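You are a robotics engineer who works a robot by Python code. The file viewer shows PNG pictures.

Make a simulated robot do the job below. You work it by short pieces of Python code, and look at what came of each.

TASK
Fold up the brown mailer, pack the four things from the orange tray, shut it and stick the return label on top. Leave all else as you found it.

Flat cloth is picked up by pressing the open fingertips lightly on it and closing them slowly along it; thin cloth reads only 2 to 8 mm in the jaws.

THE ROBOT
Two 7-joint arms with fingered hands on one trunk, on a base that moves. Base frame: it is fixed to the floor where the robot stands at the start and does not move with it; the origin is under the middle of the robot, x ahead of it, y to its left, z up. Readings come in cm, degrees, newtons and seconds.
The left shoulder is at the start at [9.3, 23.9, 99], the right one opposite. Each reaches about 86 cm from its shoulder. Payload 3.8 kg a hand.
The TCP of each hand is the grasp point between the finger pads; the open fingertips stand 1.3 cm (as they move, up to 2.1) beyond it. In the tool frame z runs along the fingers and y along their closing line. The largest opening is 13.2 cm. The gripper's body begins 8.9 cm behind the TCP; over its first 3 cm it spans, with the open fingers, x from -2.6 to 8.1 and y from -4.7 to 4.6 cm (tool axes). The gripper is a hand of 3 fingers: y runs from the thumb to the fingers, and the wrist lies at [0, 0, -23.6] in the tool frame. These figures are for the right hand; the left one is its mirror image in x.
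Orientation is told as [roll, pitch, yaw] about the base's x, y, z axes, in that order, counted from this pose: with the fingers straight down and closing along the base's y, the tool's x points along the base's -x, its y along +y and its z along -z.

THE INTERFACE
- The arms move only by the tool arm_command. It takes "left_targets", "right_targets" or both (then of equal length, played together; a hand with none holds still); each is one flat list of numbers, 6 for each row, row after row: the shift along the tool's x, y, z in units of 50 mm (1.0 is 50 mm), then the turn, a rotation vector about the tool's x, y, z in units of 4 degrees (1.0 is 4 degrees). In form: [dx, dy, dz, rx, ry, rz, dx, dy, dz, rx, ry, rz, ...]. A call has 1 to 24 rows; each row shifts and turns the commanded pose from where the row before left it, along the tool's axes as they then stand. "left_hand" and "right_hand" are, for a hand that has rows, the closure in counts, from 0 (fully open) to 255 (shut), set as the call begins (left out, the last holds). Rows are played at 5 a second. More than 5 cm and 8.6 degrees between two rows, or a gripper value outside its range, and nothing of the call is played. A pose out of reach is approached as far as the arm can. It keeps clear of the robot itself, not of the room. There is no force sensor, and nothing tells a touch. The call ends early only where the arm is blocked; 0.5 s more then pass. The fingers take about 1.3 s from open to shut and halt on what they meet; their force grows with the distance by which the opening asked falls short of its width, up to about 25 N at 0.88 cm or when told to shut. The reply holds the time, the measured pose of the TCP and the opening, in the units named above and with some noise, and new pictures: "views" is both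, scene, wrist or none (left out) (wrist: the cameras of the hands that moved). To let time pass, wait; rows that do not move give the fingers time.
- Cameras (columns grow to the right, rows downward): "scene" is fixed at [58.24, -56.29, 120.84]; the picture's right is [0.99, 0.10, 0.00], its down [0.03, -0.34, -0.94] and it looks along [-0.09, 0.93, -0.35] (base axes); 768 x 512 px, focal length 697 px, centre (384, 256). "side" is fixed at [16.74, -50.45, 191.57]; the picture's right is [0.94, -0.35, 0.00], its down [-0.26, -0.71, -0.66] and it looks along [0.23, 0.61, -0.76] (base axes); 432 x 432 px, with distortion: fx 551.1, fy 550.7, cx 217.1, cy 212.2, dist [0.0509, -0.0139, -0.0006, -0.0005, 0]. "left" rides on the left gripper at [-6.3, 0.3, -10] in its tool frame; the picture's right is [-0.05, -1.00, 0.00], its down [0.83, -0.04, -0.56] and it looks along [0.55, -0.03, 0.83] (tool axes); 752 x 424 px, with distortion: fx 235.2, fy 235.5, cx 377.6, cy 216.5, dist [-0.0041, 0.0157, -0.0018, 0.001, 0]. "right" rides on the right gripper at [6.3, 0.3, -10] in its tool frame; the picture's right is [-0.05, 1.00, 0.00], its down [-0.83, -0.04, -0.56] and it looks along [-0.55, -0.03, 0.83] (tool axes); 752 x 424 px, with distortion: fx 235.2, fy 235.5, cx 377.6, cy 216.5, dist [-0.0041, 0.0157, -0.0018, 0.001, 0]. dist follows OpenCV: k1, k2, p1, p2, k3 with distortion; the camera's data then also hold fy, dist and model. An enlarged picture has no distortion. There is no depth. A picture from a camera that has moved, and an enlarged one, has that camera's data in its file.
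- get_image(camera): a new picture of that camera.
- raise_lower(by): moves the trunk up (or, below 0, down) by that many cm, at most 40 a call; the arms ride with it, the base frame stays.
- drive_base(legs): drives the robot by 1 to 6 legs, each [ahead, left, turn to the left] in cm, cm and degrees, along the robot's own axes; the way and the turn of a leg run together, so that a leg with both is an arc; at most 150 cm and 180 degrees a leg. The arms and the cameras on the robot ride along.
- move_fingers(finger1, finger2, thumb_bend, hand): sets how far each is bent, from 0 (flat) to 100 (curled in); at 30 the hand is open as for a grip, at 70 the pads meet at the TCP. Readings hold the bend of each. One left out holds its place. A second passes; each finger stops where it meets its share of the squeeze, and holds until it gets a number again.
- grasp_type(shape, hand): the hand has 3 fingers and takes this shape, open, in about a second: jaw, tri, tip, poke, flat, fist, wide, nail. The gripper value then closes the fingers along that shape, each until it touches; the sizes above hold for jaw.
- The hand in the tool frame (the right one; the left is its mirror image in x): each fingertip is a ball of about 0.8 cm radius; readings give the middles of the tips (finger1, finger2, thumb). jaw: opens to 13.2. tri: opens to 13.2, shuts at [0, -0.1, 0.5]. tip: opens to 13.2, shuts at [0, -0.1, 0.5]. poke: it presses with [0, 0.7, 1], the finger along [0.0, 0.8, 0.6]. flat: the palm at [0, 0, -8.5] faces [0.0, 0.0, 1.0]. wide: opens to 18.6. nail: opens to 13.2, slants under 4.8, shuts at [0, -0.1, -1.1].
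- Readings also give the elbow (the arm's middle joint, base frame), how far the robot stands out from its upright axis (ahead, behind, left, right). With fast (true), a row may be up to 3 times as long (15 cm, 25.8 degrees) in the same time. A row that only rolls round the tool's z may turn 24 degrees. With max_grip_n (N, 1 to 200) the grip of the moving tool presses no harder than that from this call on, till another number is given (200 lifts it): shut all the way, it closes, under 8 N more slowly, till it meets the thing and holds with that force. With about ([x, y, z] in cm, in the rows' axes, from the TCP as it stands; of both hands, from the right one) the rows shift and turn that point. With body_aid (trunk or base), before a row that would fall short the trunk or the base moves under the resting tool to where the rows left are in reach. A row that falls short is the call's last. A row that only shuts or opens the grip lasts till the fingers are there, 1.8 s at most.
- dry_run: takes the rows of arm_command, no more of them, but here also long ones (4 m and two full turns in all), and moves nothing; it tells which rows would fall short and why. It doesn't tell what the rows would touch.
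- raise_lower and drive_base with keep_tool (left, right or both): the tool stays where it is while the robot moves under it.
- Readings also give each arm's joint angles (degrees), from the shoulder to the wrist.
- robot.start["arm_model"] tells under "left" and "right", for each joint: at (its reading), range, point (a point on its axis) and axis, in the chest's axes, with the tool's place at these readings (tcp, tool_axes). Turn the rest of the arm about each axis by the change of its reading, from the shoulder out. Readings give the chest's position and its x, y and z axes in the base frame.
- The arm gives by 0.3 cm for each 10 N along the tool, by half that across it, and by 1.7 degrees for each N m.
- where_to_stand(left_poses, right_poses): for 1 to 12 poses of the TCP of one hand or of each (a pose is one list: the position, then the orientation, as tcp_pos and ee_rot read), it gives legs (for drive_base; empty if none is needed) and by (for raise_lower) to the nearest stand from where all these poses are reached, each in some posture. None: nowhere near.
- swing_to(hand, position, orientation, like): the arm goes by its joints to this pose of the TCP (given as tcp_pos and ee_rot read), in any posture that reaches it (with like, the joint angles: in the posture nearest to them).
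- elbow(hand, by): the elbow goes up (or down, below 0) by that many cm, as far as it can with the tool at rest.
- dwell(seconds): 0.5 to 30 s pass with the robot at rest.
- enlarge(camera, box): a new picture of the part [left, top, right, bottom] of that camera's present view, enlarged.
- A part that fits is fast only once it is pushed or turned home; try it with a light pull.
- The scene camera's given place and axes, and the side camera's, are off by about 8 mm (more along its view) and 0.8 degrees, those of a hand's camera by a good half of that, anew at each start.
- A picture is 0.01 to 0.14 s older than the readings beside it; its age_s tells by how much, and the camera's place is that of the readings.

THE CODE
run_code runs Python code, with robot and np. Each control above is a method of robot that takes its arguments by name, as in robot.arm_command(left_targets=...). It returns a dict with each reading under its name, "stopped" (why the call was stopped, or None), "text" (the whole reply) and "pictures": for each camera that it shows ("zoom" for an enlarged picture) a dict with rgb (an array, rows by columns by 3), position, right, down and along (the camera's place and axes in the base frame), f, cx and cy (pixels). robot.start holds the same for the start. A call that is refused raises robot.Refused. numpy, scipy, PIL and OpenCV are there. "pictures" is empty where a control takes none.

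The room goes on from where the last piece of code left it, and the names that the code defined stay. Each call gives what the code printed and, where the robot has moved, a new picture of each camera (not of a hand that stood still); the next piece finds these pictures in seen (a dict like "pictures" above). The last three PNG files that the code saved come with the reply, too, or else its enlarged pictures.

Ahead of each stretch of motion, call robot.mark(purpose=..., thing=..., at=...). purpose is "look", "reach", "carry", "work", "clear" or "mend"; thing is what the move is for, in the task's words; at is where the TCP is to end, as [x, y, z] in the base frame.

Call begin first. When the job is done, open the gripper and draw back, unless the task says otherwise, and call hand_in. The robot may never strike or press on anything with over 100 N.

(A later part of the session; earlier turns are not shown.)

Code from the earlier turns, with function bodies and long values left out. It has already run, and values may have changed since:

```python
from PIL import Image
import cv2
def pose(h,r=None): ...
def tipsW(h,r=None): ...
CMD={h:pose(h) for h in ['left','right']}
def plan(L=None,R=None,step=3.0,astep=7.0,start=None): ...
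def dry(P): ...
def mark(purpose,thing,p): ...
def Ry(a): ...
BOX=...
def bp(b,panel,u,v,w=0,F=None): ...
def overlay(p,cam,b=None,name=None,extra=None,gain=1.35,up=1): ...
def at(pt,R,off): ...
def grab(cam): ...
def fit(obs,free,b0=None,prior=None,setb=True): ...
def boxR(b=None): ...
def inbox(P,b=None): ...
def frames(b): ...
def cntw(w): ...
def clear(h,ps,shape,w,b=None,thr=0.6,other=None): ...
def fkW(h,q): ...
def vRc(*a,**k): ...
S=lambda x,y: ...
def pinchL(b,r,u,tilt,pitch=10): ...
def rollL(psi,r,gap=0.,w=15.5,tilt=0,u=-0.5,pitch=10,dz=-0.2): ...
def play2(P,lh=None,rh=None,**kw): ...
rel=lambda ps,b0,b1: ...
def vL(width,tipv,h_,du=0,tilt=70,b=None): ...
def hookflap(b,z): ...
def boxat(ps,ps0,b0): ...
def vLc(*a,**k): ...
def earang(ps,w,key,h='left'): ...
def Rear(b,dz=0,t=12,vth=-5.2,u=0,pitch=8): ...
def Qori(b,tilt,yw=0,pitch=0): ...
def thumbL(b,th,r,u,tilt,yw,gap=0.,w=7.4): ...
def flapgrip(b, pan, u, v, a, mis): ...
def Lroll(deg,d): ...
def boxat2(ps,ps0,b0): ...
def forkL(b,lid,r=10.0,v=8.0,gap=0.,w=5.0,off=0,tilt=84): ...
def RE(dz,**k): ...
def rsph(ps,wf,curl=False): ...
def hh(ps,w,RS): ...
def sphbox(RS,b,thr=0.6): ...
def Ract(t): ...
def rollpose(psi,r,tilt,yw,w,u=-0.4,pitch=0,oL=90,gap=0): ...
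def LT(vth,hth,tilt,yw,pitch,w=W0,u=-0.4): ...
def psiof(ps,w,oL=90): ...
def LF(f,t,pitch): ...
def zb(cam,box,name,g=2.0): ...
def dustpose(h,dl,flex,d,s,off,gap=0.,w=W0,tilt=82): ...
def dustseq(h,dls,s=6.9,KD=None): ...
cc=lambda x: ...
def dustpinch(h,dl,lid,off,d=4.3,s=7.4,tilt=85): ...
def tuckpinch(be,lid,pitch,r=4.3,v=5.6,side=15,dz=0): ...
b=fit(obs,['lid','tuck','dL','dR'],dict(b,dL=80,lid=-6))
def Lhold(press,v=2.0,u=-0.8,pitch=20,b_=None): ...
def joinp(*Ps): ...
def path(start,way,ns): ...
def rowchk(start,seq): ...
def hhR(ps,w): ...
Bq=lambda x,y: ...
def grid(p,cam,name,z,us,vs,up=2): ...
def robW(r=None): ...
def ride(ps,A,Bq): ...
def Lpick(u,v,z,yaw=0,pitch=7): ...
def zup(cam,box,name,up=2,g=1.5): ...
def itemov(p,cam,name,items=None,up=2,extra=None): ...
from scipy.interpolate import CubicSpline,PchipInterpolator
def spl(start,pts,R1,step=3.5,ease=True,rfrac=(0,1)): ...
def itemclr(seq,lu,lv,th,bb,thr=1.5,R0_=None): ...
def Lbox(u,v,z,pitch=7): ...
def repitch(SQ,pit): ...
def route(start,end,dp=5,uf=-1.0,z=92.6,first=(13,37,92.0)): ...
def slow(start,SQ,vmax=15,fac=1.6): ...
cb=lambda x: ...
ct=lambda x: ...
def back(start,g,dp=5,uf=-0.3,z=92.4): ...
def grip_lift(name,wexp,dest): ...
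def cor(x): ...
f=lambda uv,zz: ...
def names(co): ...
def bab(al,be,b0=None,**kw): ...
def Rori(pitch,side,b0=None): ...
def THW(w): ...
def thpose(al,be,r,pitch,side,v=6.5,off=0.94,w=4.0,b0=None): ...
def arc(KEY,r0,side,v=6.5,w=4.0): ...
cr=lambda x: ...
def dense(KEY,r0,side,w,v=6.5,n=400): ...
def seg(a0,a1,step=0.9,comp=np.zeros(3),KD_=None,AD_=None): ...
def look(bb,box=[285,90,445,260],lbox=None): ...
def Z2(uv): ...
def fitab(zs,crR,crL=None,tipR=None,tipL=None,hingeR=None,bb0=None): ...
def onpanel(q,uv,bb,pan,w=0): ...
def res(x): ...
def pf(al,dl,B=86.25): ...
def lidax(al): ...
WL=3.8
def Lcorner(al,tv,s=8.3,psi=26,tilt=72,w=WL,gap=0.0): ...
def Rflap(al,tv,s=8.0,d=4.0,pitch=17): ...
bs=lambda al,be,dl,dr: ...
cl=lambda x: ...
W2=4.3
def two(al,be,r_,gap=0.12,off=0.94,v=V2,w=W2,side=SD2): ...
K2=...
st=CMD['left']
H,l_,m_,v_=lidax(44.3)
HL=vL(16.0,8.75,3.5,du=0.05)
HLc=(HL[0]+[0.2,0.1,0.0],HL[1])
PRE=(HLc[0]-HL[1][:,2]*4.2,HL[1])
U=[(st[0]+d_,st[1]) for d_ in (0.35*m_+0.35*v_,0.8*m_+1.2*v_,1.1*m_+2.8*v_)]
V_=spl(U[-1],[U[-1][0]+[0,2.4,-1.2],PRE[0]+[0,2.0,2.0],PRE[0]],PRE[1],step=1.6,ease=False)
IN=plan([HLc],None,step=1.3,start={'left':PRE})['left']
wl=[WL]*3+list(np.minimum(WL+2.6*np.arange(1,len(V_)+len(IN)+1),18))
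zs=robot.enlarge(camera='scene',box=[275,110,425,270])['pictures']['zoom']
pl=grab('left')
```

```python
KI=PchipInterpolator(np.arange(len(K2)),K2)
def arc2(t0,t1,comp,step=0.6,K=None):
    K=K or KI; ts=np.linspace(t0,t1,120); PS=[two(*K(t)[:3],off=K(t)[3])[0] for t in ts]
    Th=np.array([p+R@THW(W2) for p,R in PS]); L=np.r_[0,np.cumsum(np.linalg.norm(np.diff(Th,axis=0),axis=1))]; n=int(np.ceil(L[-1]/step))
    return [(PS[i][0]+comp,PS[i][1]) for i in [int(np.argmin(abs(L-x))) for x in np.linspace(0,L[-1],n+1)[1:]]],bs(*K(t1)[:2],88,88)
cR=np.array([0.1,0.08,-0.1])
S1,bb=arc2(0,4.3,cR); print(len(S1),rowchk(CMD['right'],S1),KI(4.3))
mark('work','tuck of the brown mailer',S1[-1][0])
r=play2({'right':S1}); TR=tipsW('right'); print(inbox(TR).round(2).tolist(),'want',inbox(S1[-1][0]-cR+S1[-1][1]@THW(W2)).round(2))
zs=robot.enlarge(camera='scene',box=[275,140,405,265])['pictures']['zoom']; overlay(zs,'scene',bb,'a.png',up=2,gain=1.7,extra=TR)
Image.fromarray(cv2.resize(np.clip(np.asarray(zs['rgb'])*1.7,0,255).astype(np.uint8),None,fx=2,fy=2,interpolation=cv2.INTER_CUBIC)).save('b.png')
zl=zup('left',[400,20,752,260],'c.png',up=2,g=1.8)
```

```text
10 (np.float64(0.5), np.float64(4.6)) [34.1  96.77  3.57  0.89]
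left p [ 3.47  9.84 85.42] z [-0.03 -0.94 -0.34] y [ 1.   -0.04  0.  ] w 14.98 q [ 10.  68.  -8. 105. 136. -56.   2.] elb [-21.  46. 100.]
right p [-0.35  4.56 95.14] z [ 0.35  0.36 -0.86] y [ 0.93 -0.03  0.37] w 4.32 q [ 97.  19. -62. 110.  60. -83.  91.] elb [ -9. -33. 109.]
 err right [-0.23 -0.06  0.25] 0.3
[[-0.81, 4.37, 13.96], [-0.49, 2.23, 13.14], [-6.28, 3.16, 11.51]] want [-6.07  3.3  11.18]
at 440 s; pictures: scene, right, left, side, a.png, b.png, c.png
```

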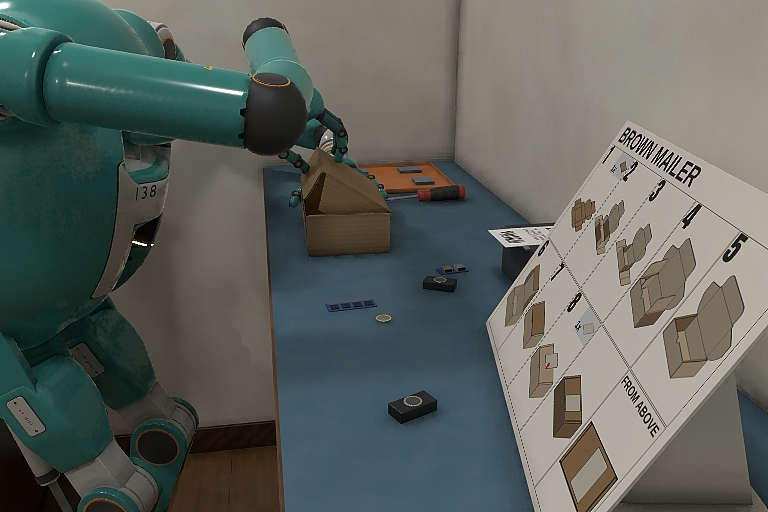

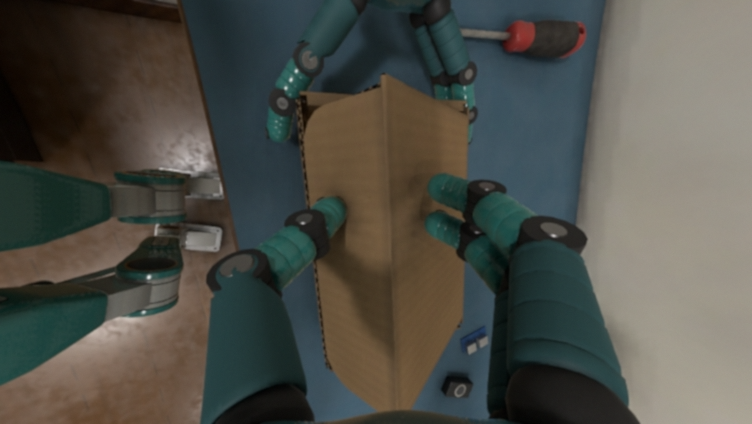

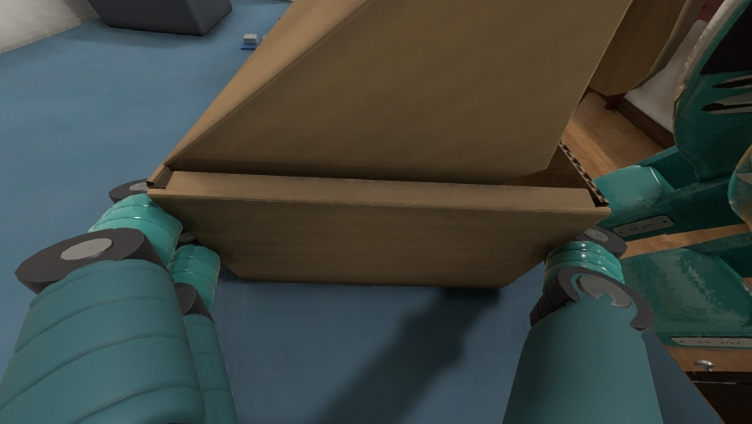

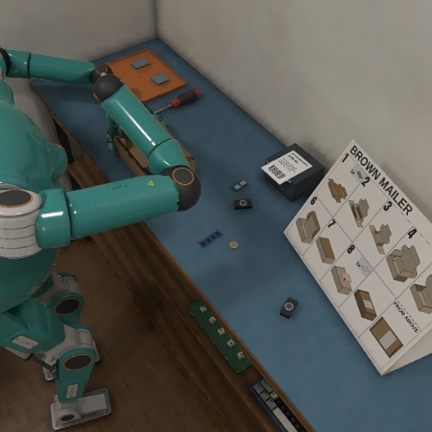

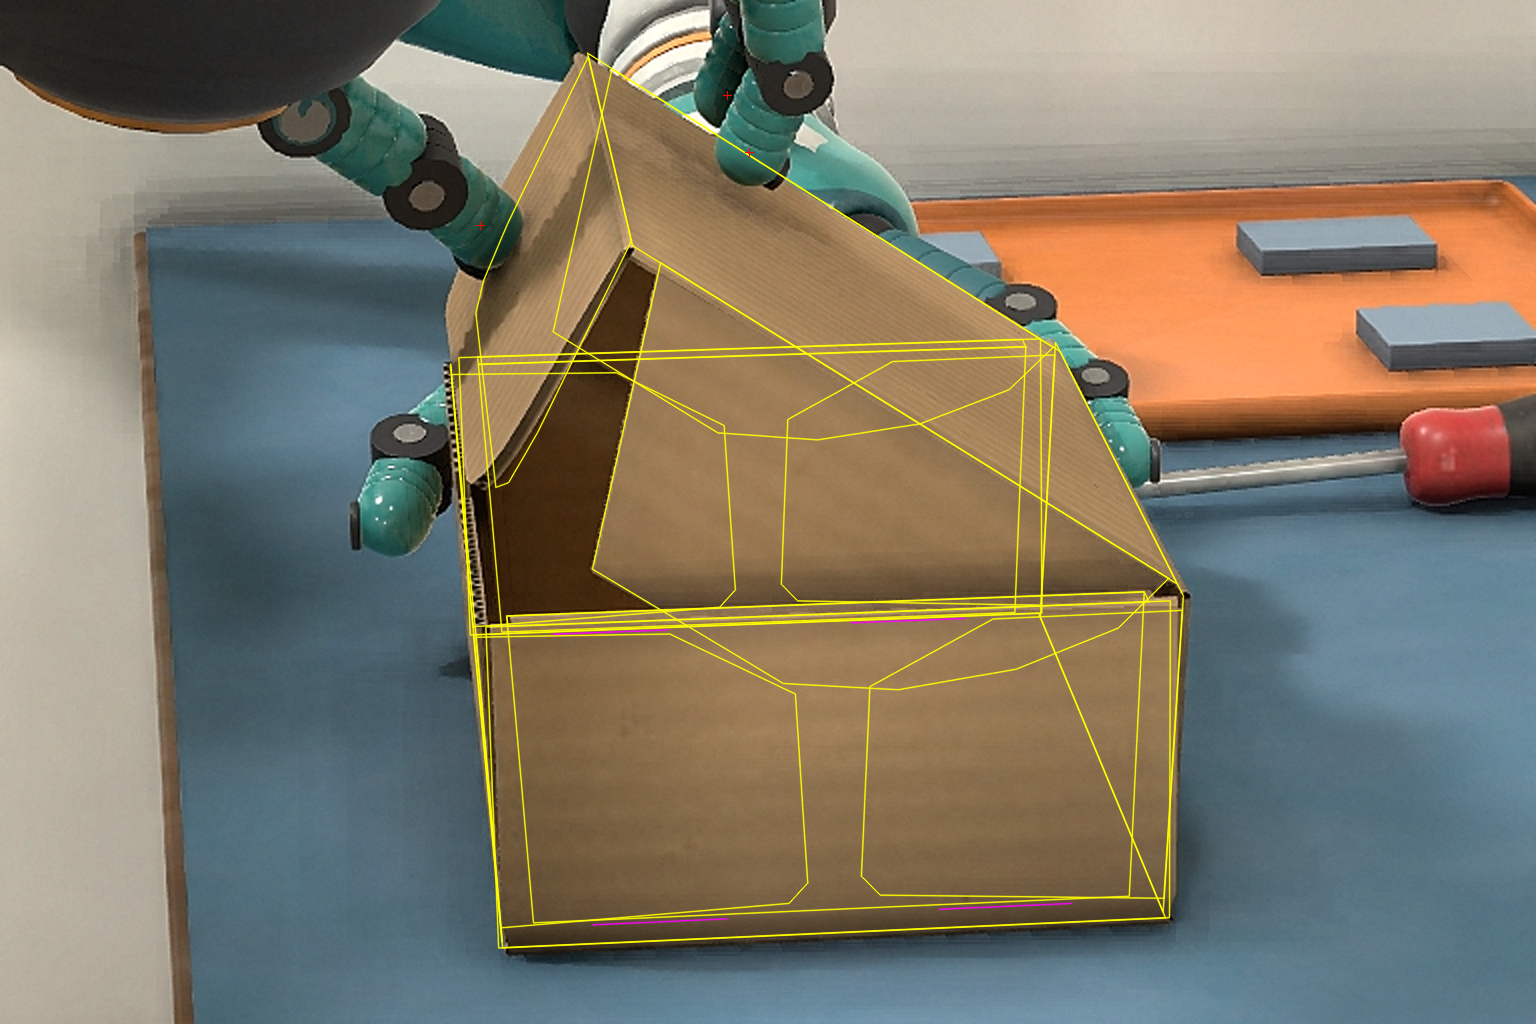

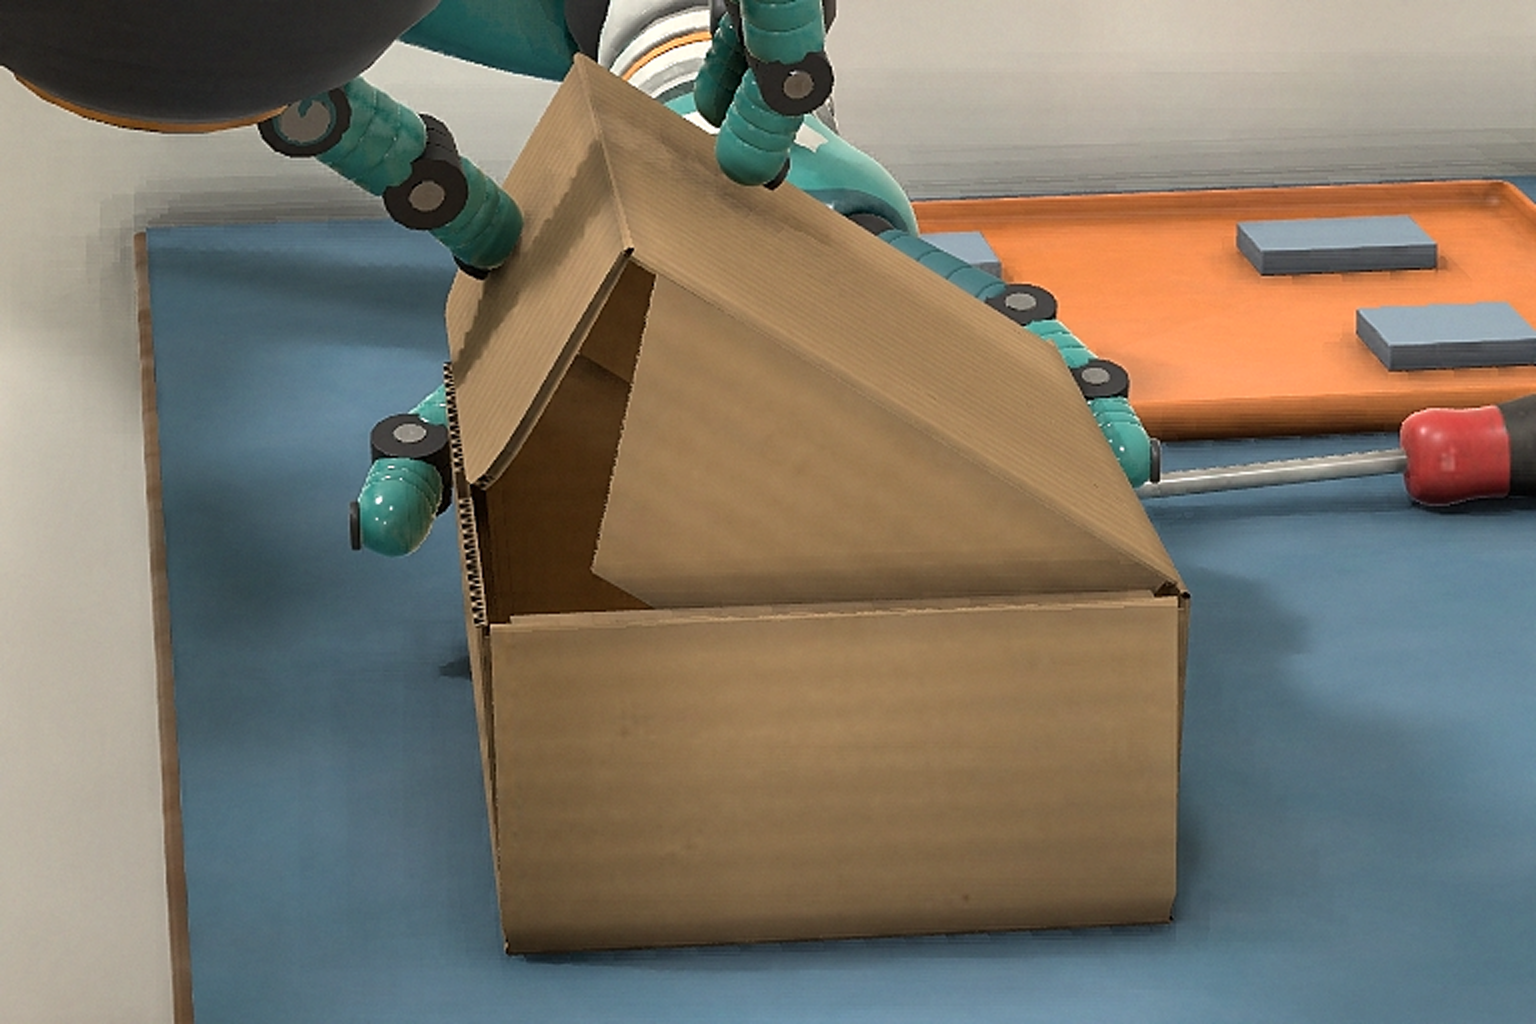

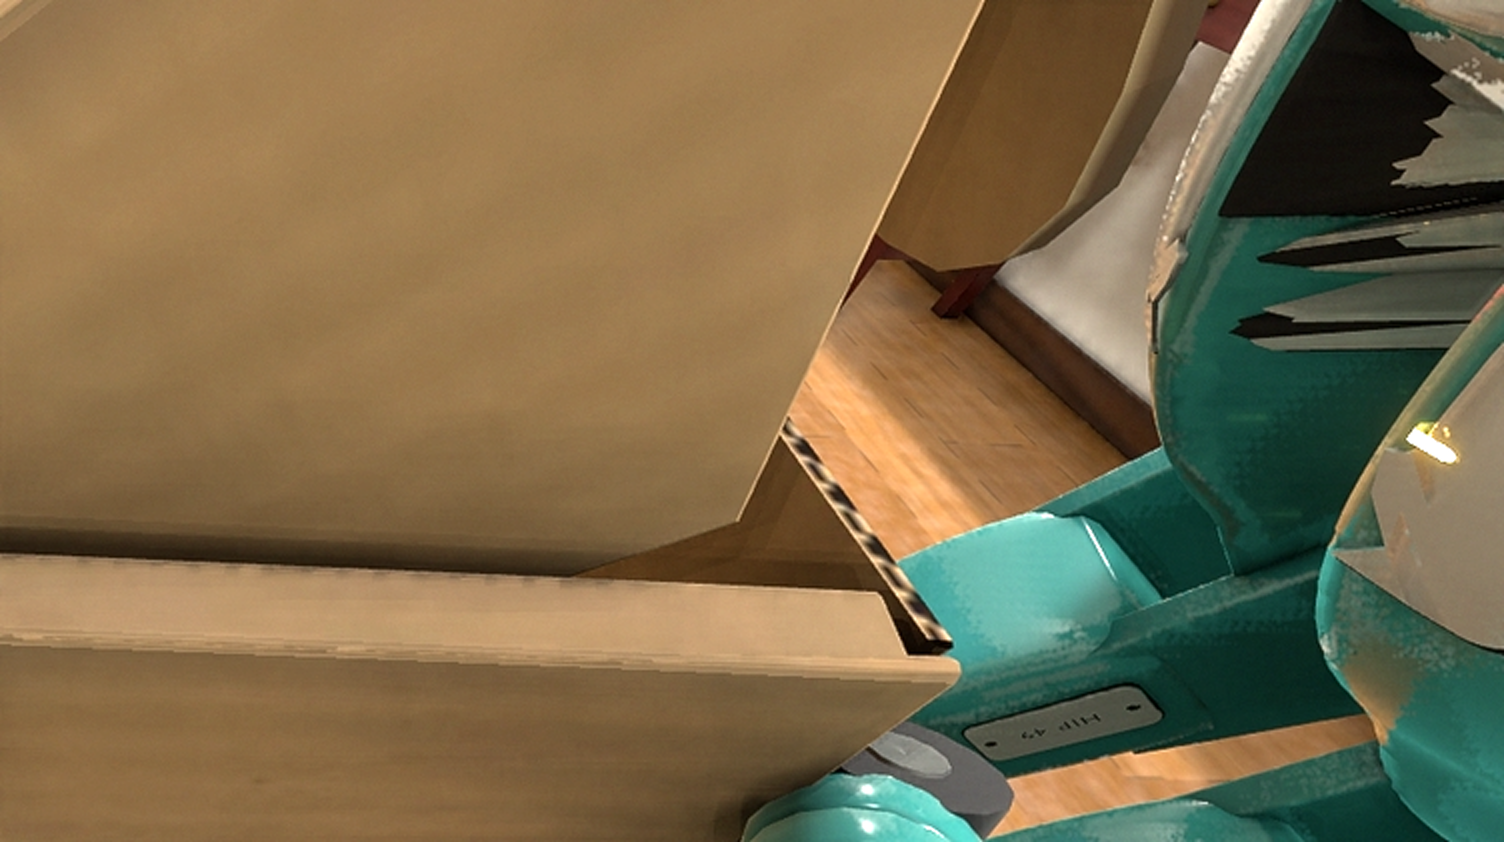

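```python
obs=[(zs,'scene','base',(-6.78,-10.95,-0.1),Z2((507,952))),(zs,'scene','base',(6.78,-10.95,-0.1),Z2((1172,920))),
(zs,'scene','oR',(-6.78,-17.55,-0.1),Z2((492,630))),(zs,'scene','oR',(6.78,-17.55,-0.1),Z2((1177,602))),
(zs,'scene','B',(13.4,-10.5,0),Z2((1184,596))),(zs,'scene','F',(-13.35,-10.5,0),Z2((481,626))),(zs,'scene','F',(-13.35,10.5,0),Z2((449,364))),
(zs,'scene','B',(13.4,10.5,0),Z2((1050,343))),
(zs,'scene','lid',(26.35,-9.65,0),Z2((629,251))),(zs,'scene','lid',(26.35,9.65,0),Z2((582,58))),
(zs,'scene','tuck',(32.4,-7.0,-0.14),Z2((468,483))),(zs,'scene','tuck',(32.4,7.0,-0.14),Z2((446,312)))]
bf=fit(obs,['u','yaw','F','B','lid','tuck'],bb,setb=False); al_=180-bf['B']-bf['lid']
Fm=frames(bf)['tuck']; th=(TR[2]-Fm[:3,3])@Fm[:3,:3]; print('alpha',al_,'thumb r,v,w',(th-[26.35,0,0]).round(2))
print('tip',inbox(bp(bf,'tuck',32.4,0,-0.14),bf).round(2),'F inner',inbox(bp(bf,'F',-13.35,0,0.14),bf).round(2))
Fm=frames(bf)['lid']; print('fingers',((TR[:2]-Fm[:3,3])@Fm[:3,:3]-[13.4,0,0]).round(2))
pr=grab('right'); overlay(pr,'right',bf,'a.png',up=2,gain=1.6,extra=TR)
z=zup('right',[250,60,430,260],'b.png',up=2,g=1.8)
```

```text
{'u': np.float64(3.13), 'yaw': np.float64(-1.79), 'F': np.float64(87.54), 'B': np.float64(87.34), 'lid': np.float64(59.34), 'tuck': np.float64(92.42)} res cm [0.07 0.08 0.03 0.02 0.03 0.02 0.01 0.04 0.03 0.07 0.11 0.05]
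alpha 33.32372740785837 thumb r,v,w [ 3.26  3.19 -0.97]
tip [-7.04 -0.    8.69] F inner [-6.85  0.    6.65]
fingers [[10.55  4.37 -1.76]
 [ 9.84  2.23 -1.24]]
at 440 s; pictures: a.png, b.png
```

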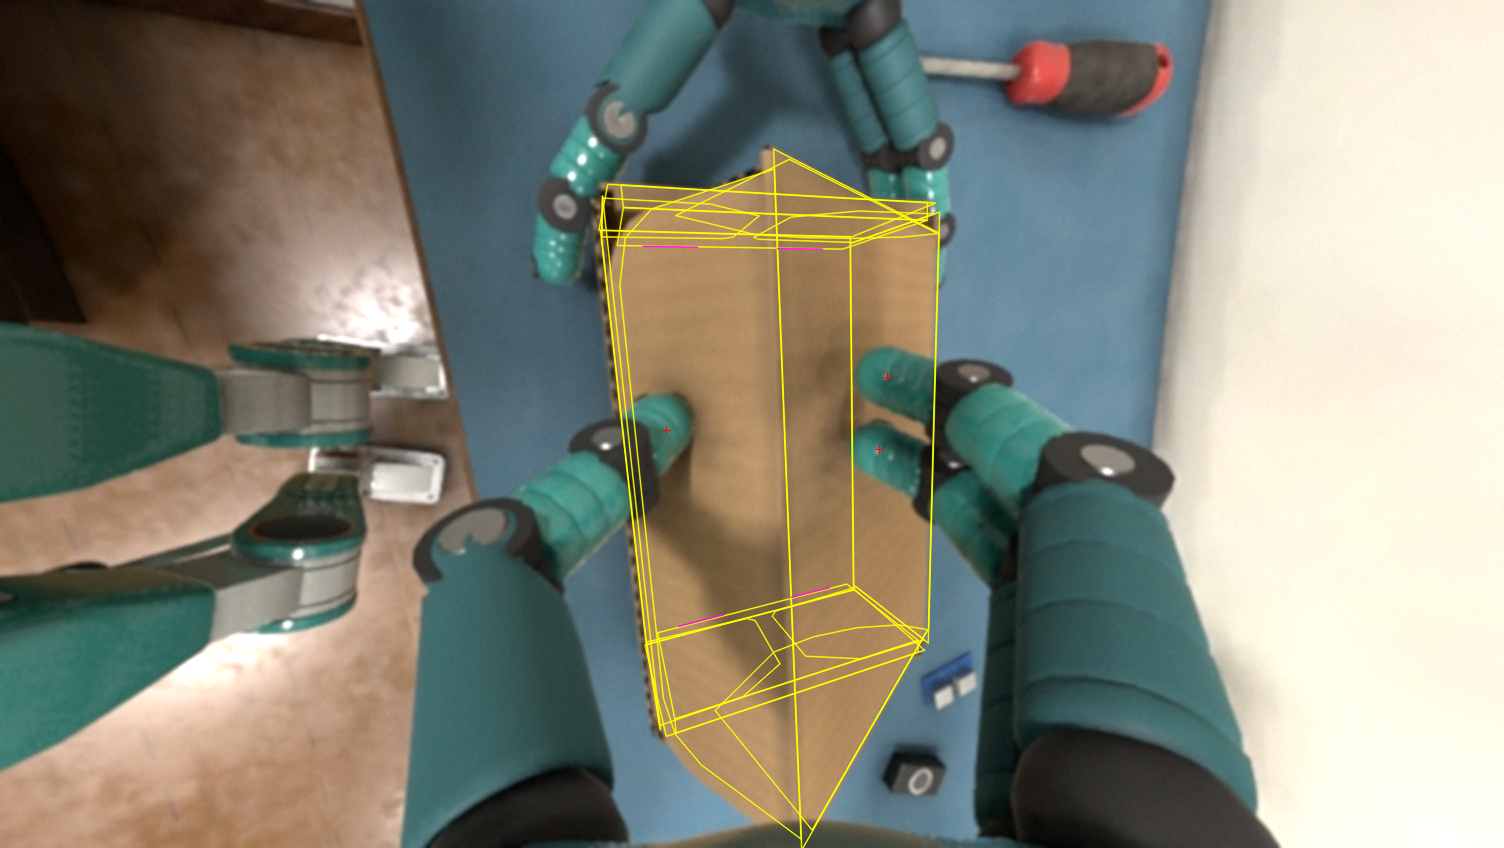

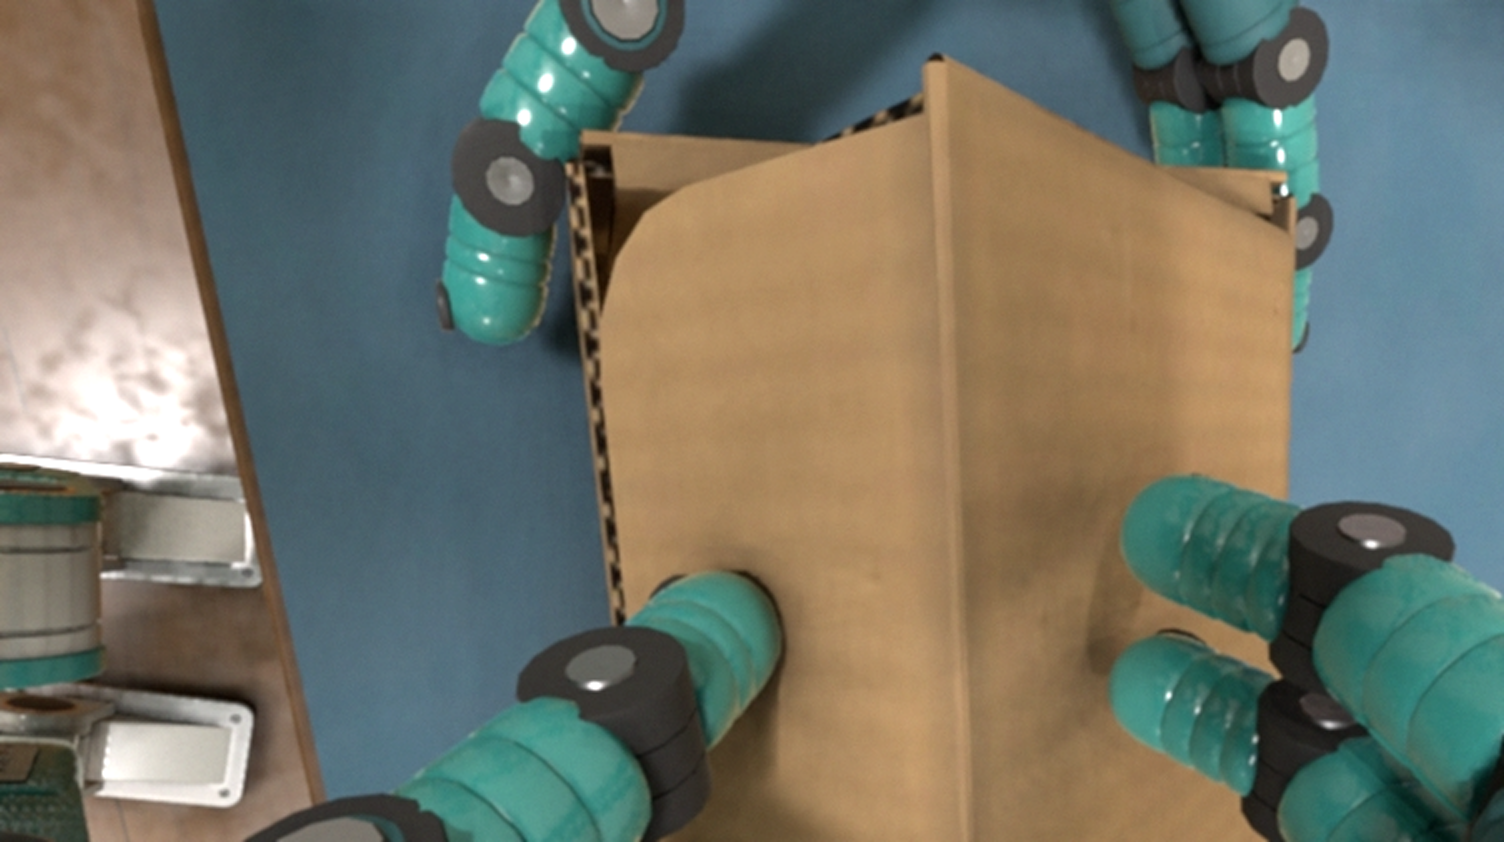

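```python
b.update({k:bf[k] for k in ('u','yaw','F','B','lid','tuck')}); BOX.update(b)
th0=bp(b,'tuck',26.35+3.26,3.19,-0.97); c0p,c0R=CMD['right']; pit0=two(*KI(4.3)[:3],off=KI(4.3)[3])[2]
thc=c0p+c0R@THW(W2); print(pit0)
def rel2(al,be,r_,pit):
    return at(thc+bp(bs(al,be,88,88),'tuck',26.35+r_,3.19,-0.97)-th0,Ry(0)@boxR(b)@Ry(-(pit-pit0))@boxR(b).T@c0R,THW(W2))
KK=[(32.6,96.5,3.22,22.5),(31.5,100.3,3.17,23.5),(30.2,102.3,3.15,25),(28.4,102.6,3.14,26.5)]
S1=[rel2(*k) for k in KK]
for k,ps in zip(KK,S1):
    bb=bs(k[0],k[1],88,88); print(inbox(bp(bb,'tuck',32.4,0,-0.14)).round(2),inbox(ps[0]+ps[1]@THW(W2)).round(2),clear('right',(ps[0]+[-0.23,-0.06,0.25],ps[1]),'wide',W2,bb,0.8))
mark('work','tuck of the brown mailer',S1[-1][0])
r=play2({'right':S1}); TR=tipsW('right'); print(inbox(TR).round(2).tolist())
zs=robot.enlarge(camera='scene',box=[275,140,405,265])['pictures']['zoom']; overlay(zs,'scene',bb,'a.png',up=2,gain=1.7,extra=TR)
z=zup('right',[250,60,430,260],'b.png',up=2,g=1.8)
zl=zup('left',[400,20,752,260],'c.png',up=2,g=1.8)
```

```text
21.749455668272418
[-6.69  0.    8.3 ] [-5.87  3.42 10.78] {'lid': ('f2_tip', 0.31), 'tuck': ('th_tip', -0.19)}
[-6.35  0.    7.87] [-5.76  3.42 10.43] {'lid': ('f2_tip', 0.32), 'tuck': ('th_tip', -0.19)}
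[-6.17 -0.    7.49] [-5.75  3.42 10.08] {'lid': ('f2_tip', 0.34), 'tuck': ('th_tip', -0.18)}
[-6.16 -0.    7.07] [-5.85  3.42  9.67] {'lid': ('f2_tip', 0.32), 'tuck': ('th_tip', -0.18)}
left p [ 3.51  9.85 85.41] z [-0.03 -0.94 -0.34] y [ 1.   -0.04  0.  ] w 14.94 q [ 10.  68.  -8. 105. 136. -56.   2.] elb [-21.  46. 100.]
right p [-0.31  4.56 93.94] z [ 0.43  0.36 -0.83] y [ 0.9  -0.04  0.44] w 4.29 q [ 96.  19. -66. 113.  53. -83.  94.] elb [ -9. -33. 108.]
 err right [-0.19 -0.06  0.25] 0.2
[[-0.88, 4.35, 12.98], [-0.52, 2.21, 12.18], [-6.06, 3.36, 10.09]]
at 441 s; pictures: scene, right, side, a.png, b.png, c.png
```

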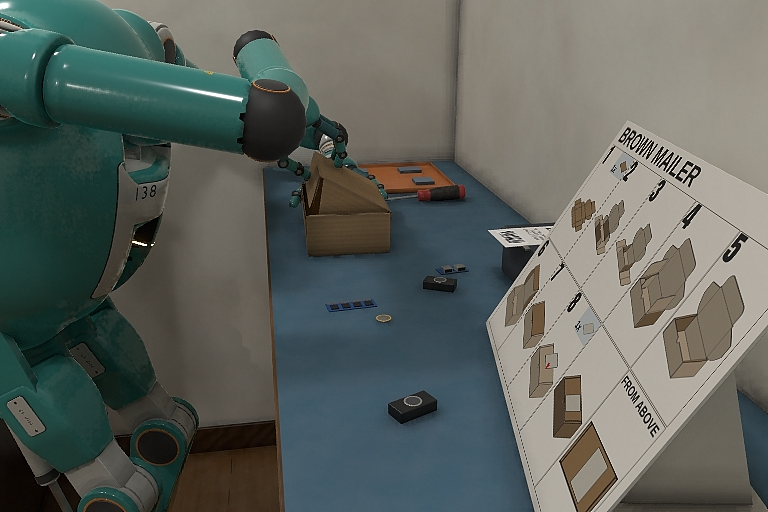

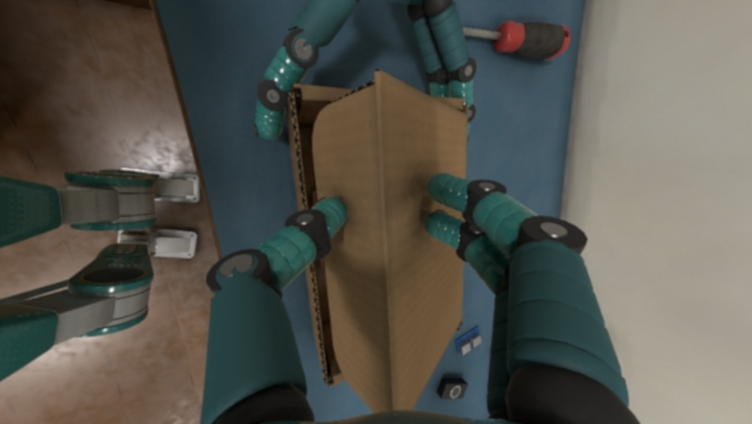

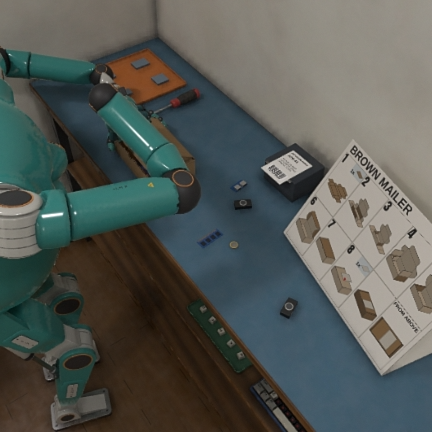

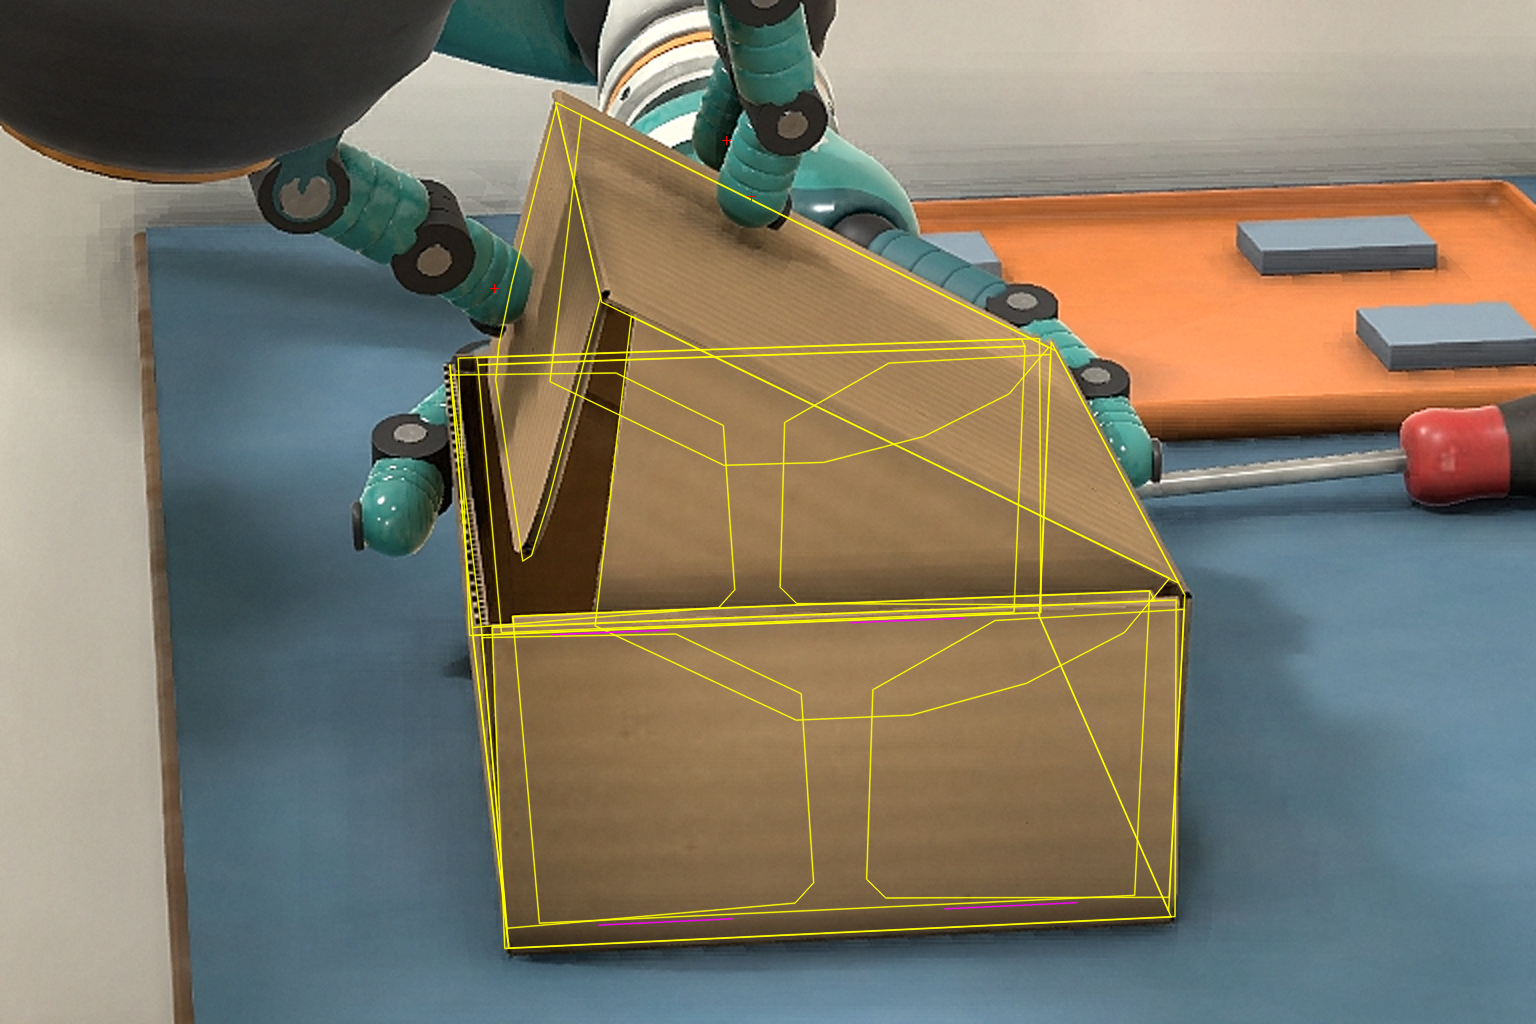

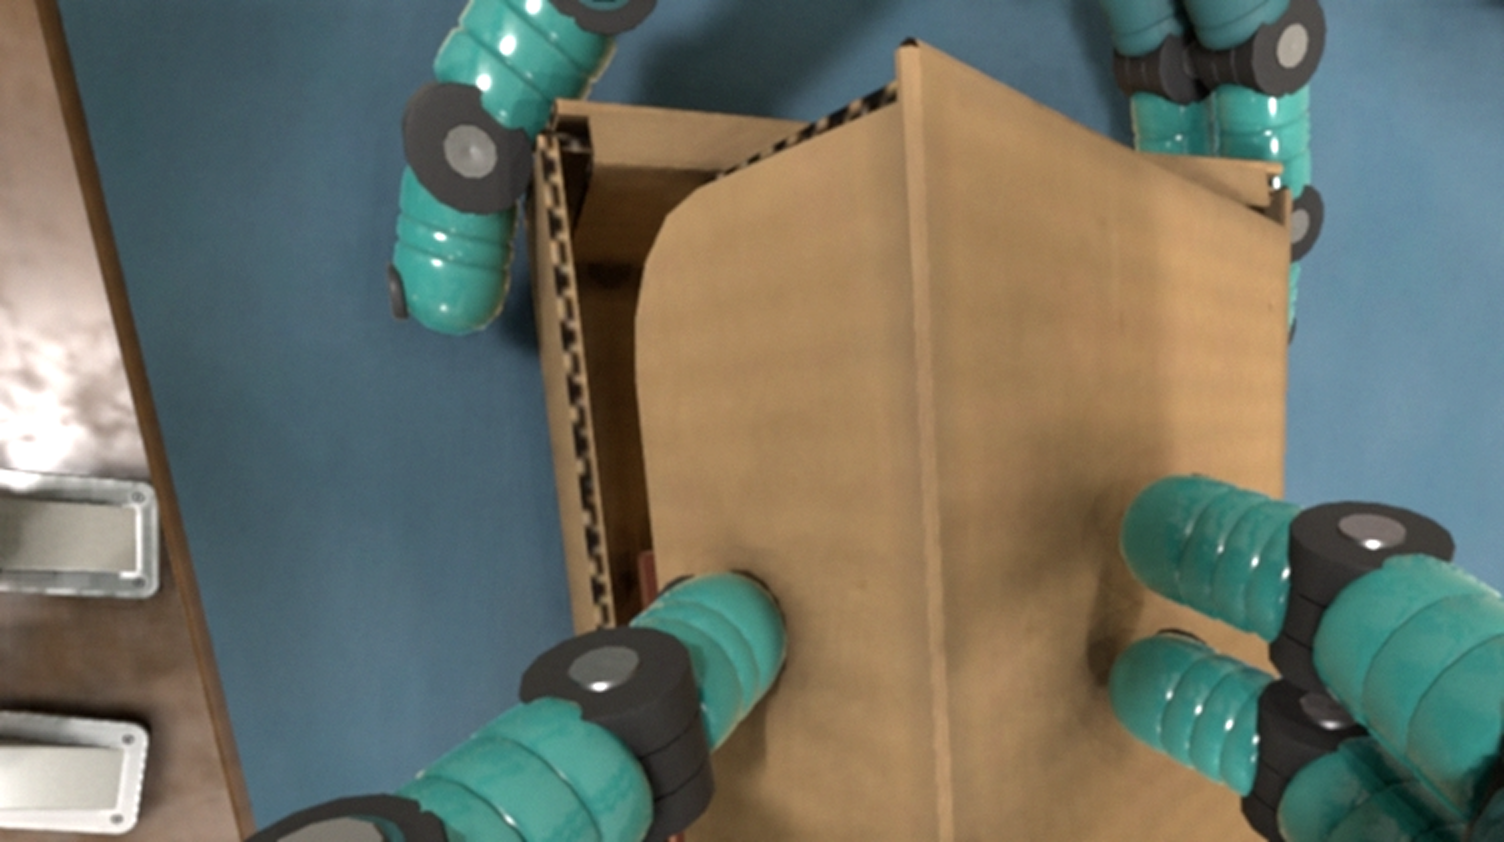

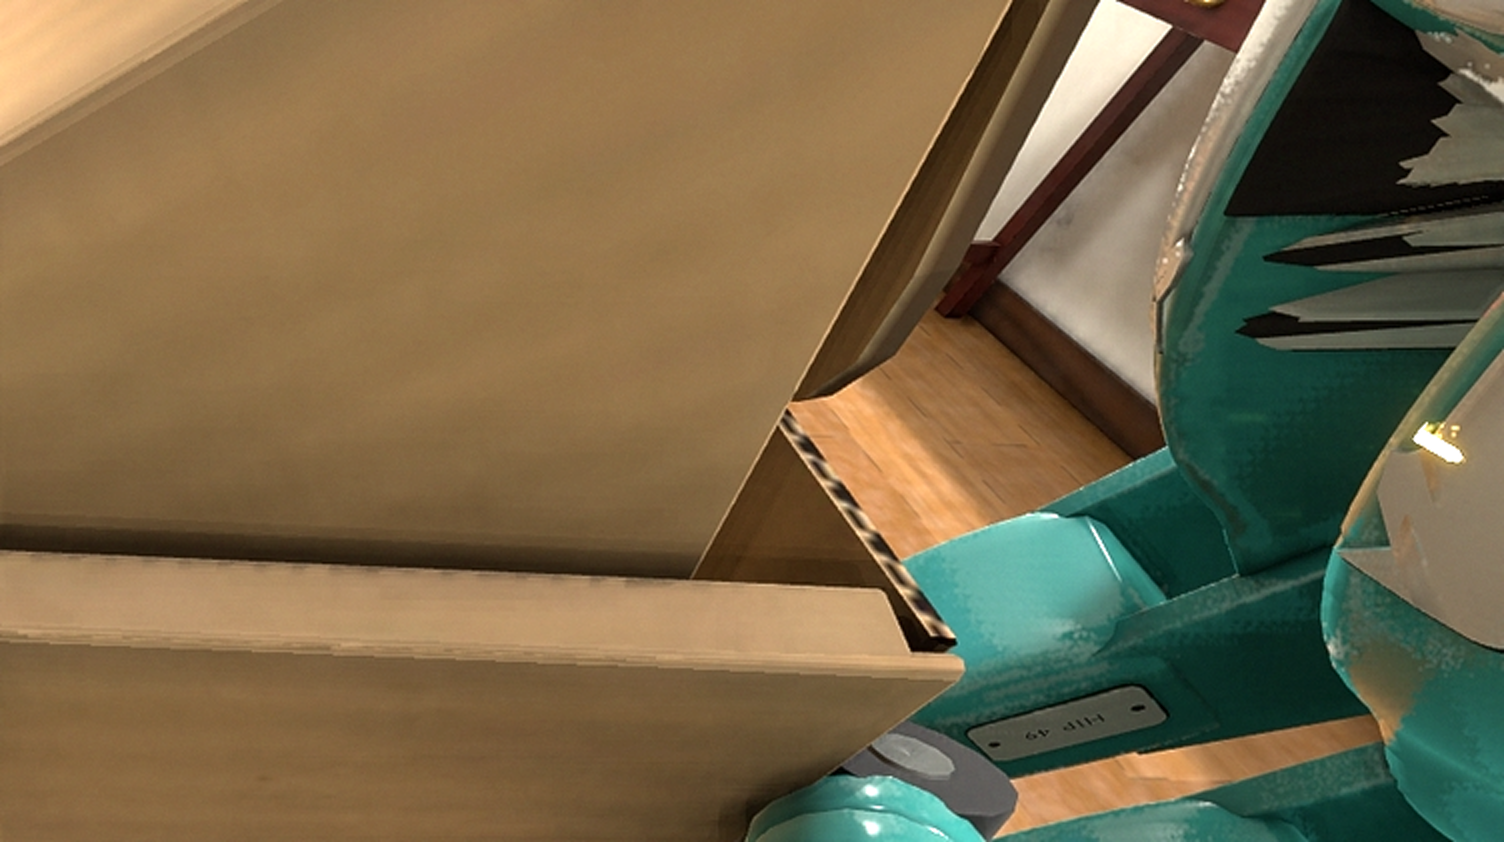

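```python
KK=[(26.2,102.3,3.13,28.3),(24,101.5,3.12,30),(22,100.3,3.12,31),(20,99,3.12,32)]
S1=[rel2(*k) for k in KK]
for k,ps in zip(KK,S1):
    bb=bs(k[0],k[1],88,88); print(inbox(bp(bb,'tuck',32.4,0,-0.14)).round(2),inbox(ps[0]+ps[1]@THW(W2)).round(2),clear('right',(ps[0]+[-0.23,-0.06,0.25],ps[1]),'wide',W2,bb,0.8))
mark('work','tuck of the brown mailer',S1[-1][0])
r=play2({'right':S1}); TR=tipsW('right'); H,l_,m_,v_=lidax(20.5); print(inbox(TR).round(2).tolist(),'m',((TR[:2]-H)@m_).round(2),'s',((TR[:2]-H)@l_).round(2))
zs=robot.enlarge(camera='scene',box=[275,140,405,265])['pictures']['zoom']; overlay(zs,'scene',bb,'a.png',up=2,gain=1.7,extra=TR)
z=zup('right',[250,60,430,260],'b.png',up=2,g=1.8)
```

```text
[-6.2   0.    6.57] [-5.98  3.42  9.18] {'lid': ('f2_tip', 0.3), 'tuck': ('th_tip', -0.17)}
[-6.27 -0.    6.08] [-6.12  3.42  8.7 ] {'lid': ('f2_tip', 0.27), 'tuck': ('th_tip', -0.17)}
[-6.36  0.    5.65] [-6.26  3.42  8.26] {'lid': ('f2_tip', 0.21), 'tuck': ('th_tip', -0.17)}
[-6.45 -0.    5.21] [-6.39  3.42  7.82] {'F': ('th_tip', 0.61), 'lid': ('f2_tip', 0.14), 'tuck': ('th_tip', -0.16)}
left p [ 3.52  9.86 85.41] z [-0.03 -0.94 -0.34] y [ 1.   -0.04  0.  ] w 14.93 q [ 10.  68.  -8. 105. 136. -56.   2.] elb [-21.  46. 100.]
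right p [-0.95  4.56 92.2 ] z [ 0.51  0.36 -0.79] y [ 0.85 -0.04  0.53] w 4.38 q [ 95.  19. -71. 118.  44. -82.  98.] elb [-10. -34. 107.]
 err right [-0.11 -0.08  0.13] 0.2
[[-1.65, 4.34, 11.49], [-1.22, 2.2, 10.74], [-6.53, 3.34, 8.11]] m [1.46 0.91] s [9.8  9.12]
at 443 s; pictures: scene, right, side, a.png, b.png
```

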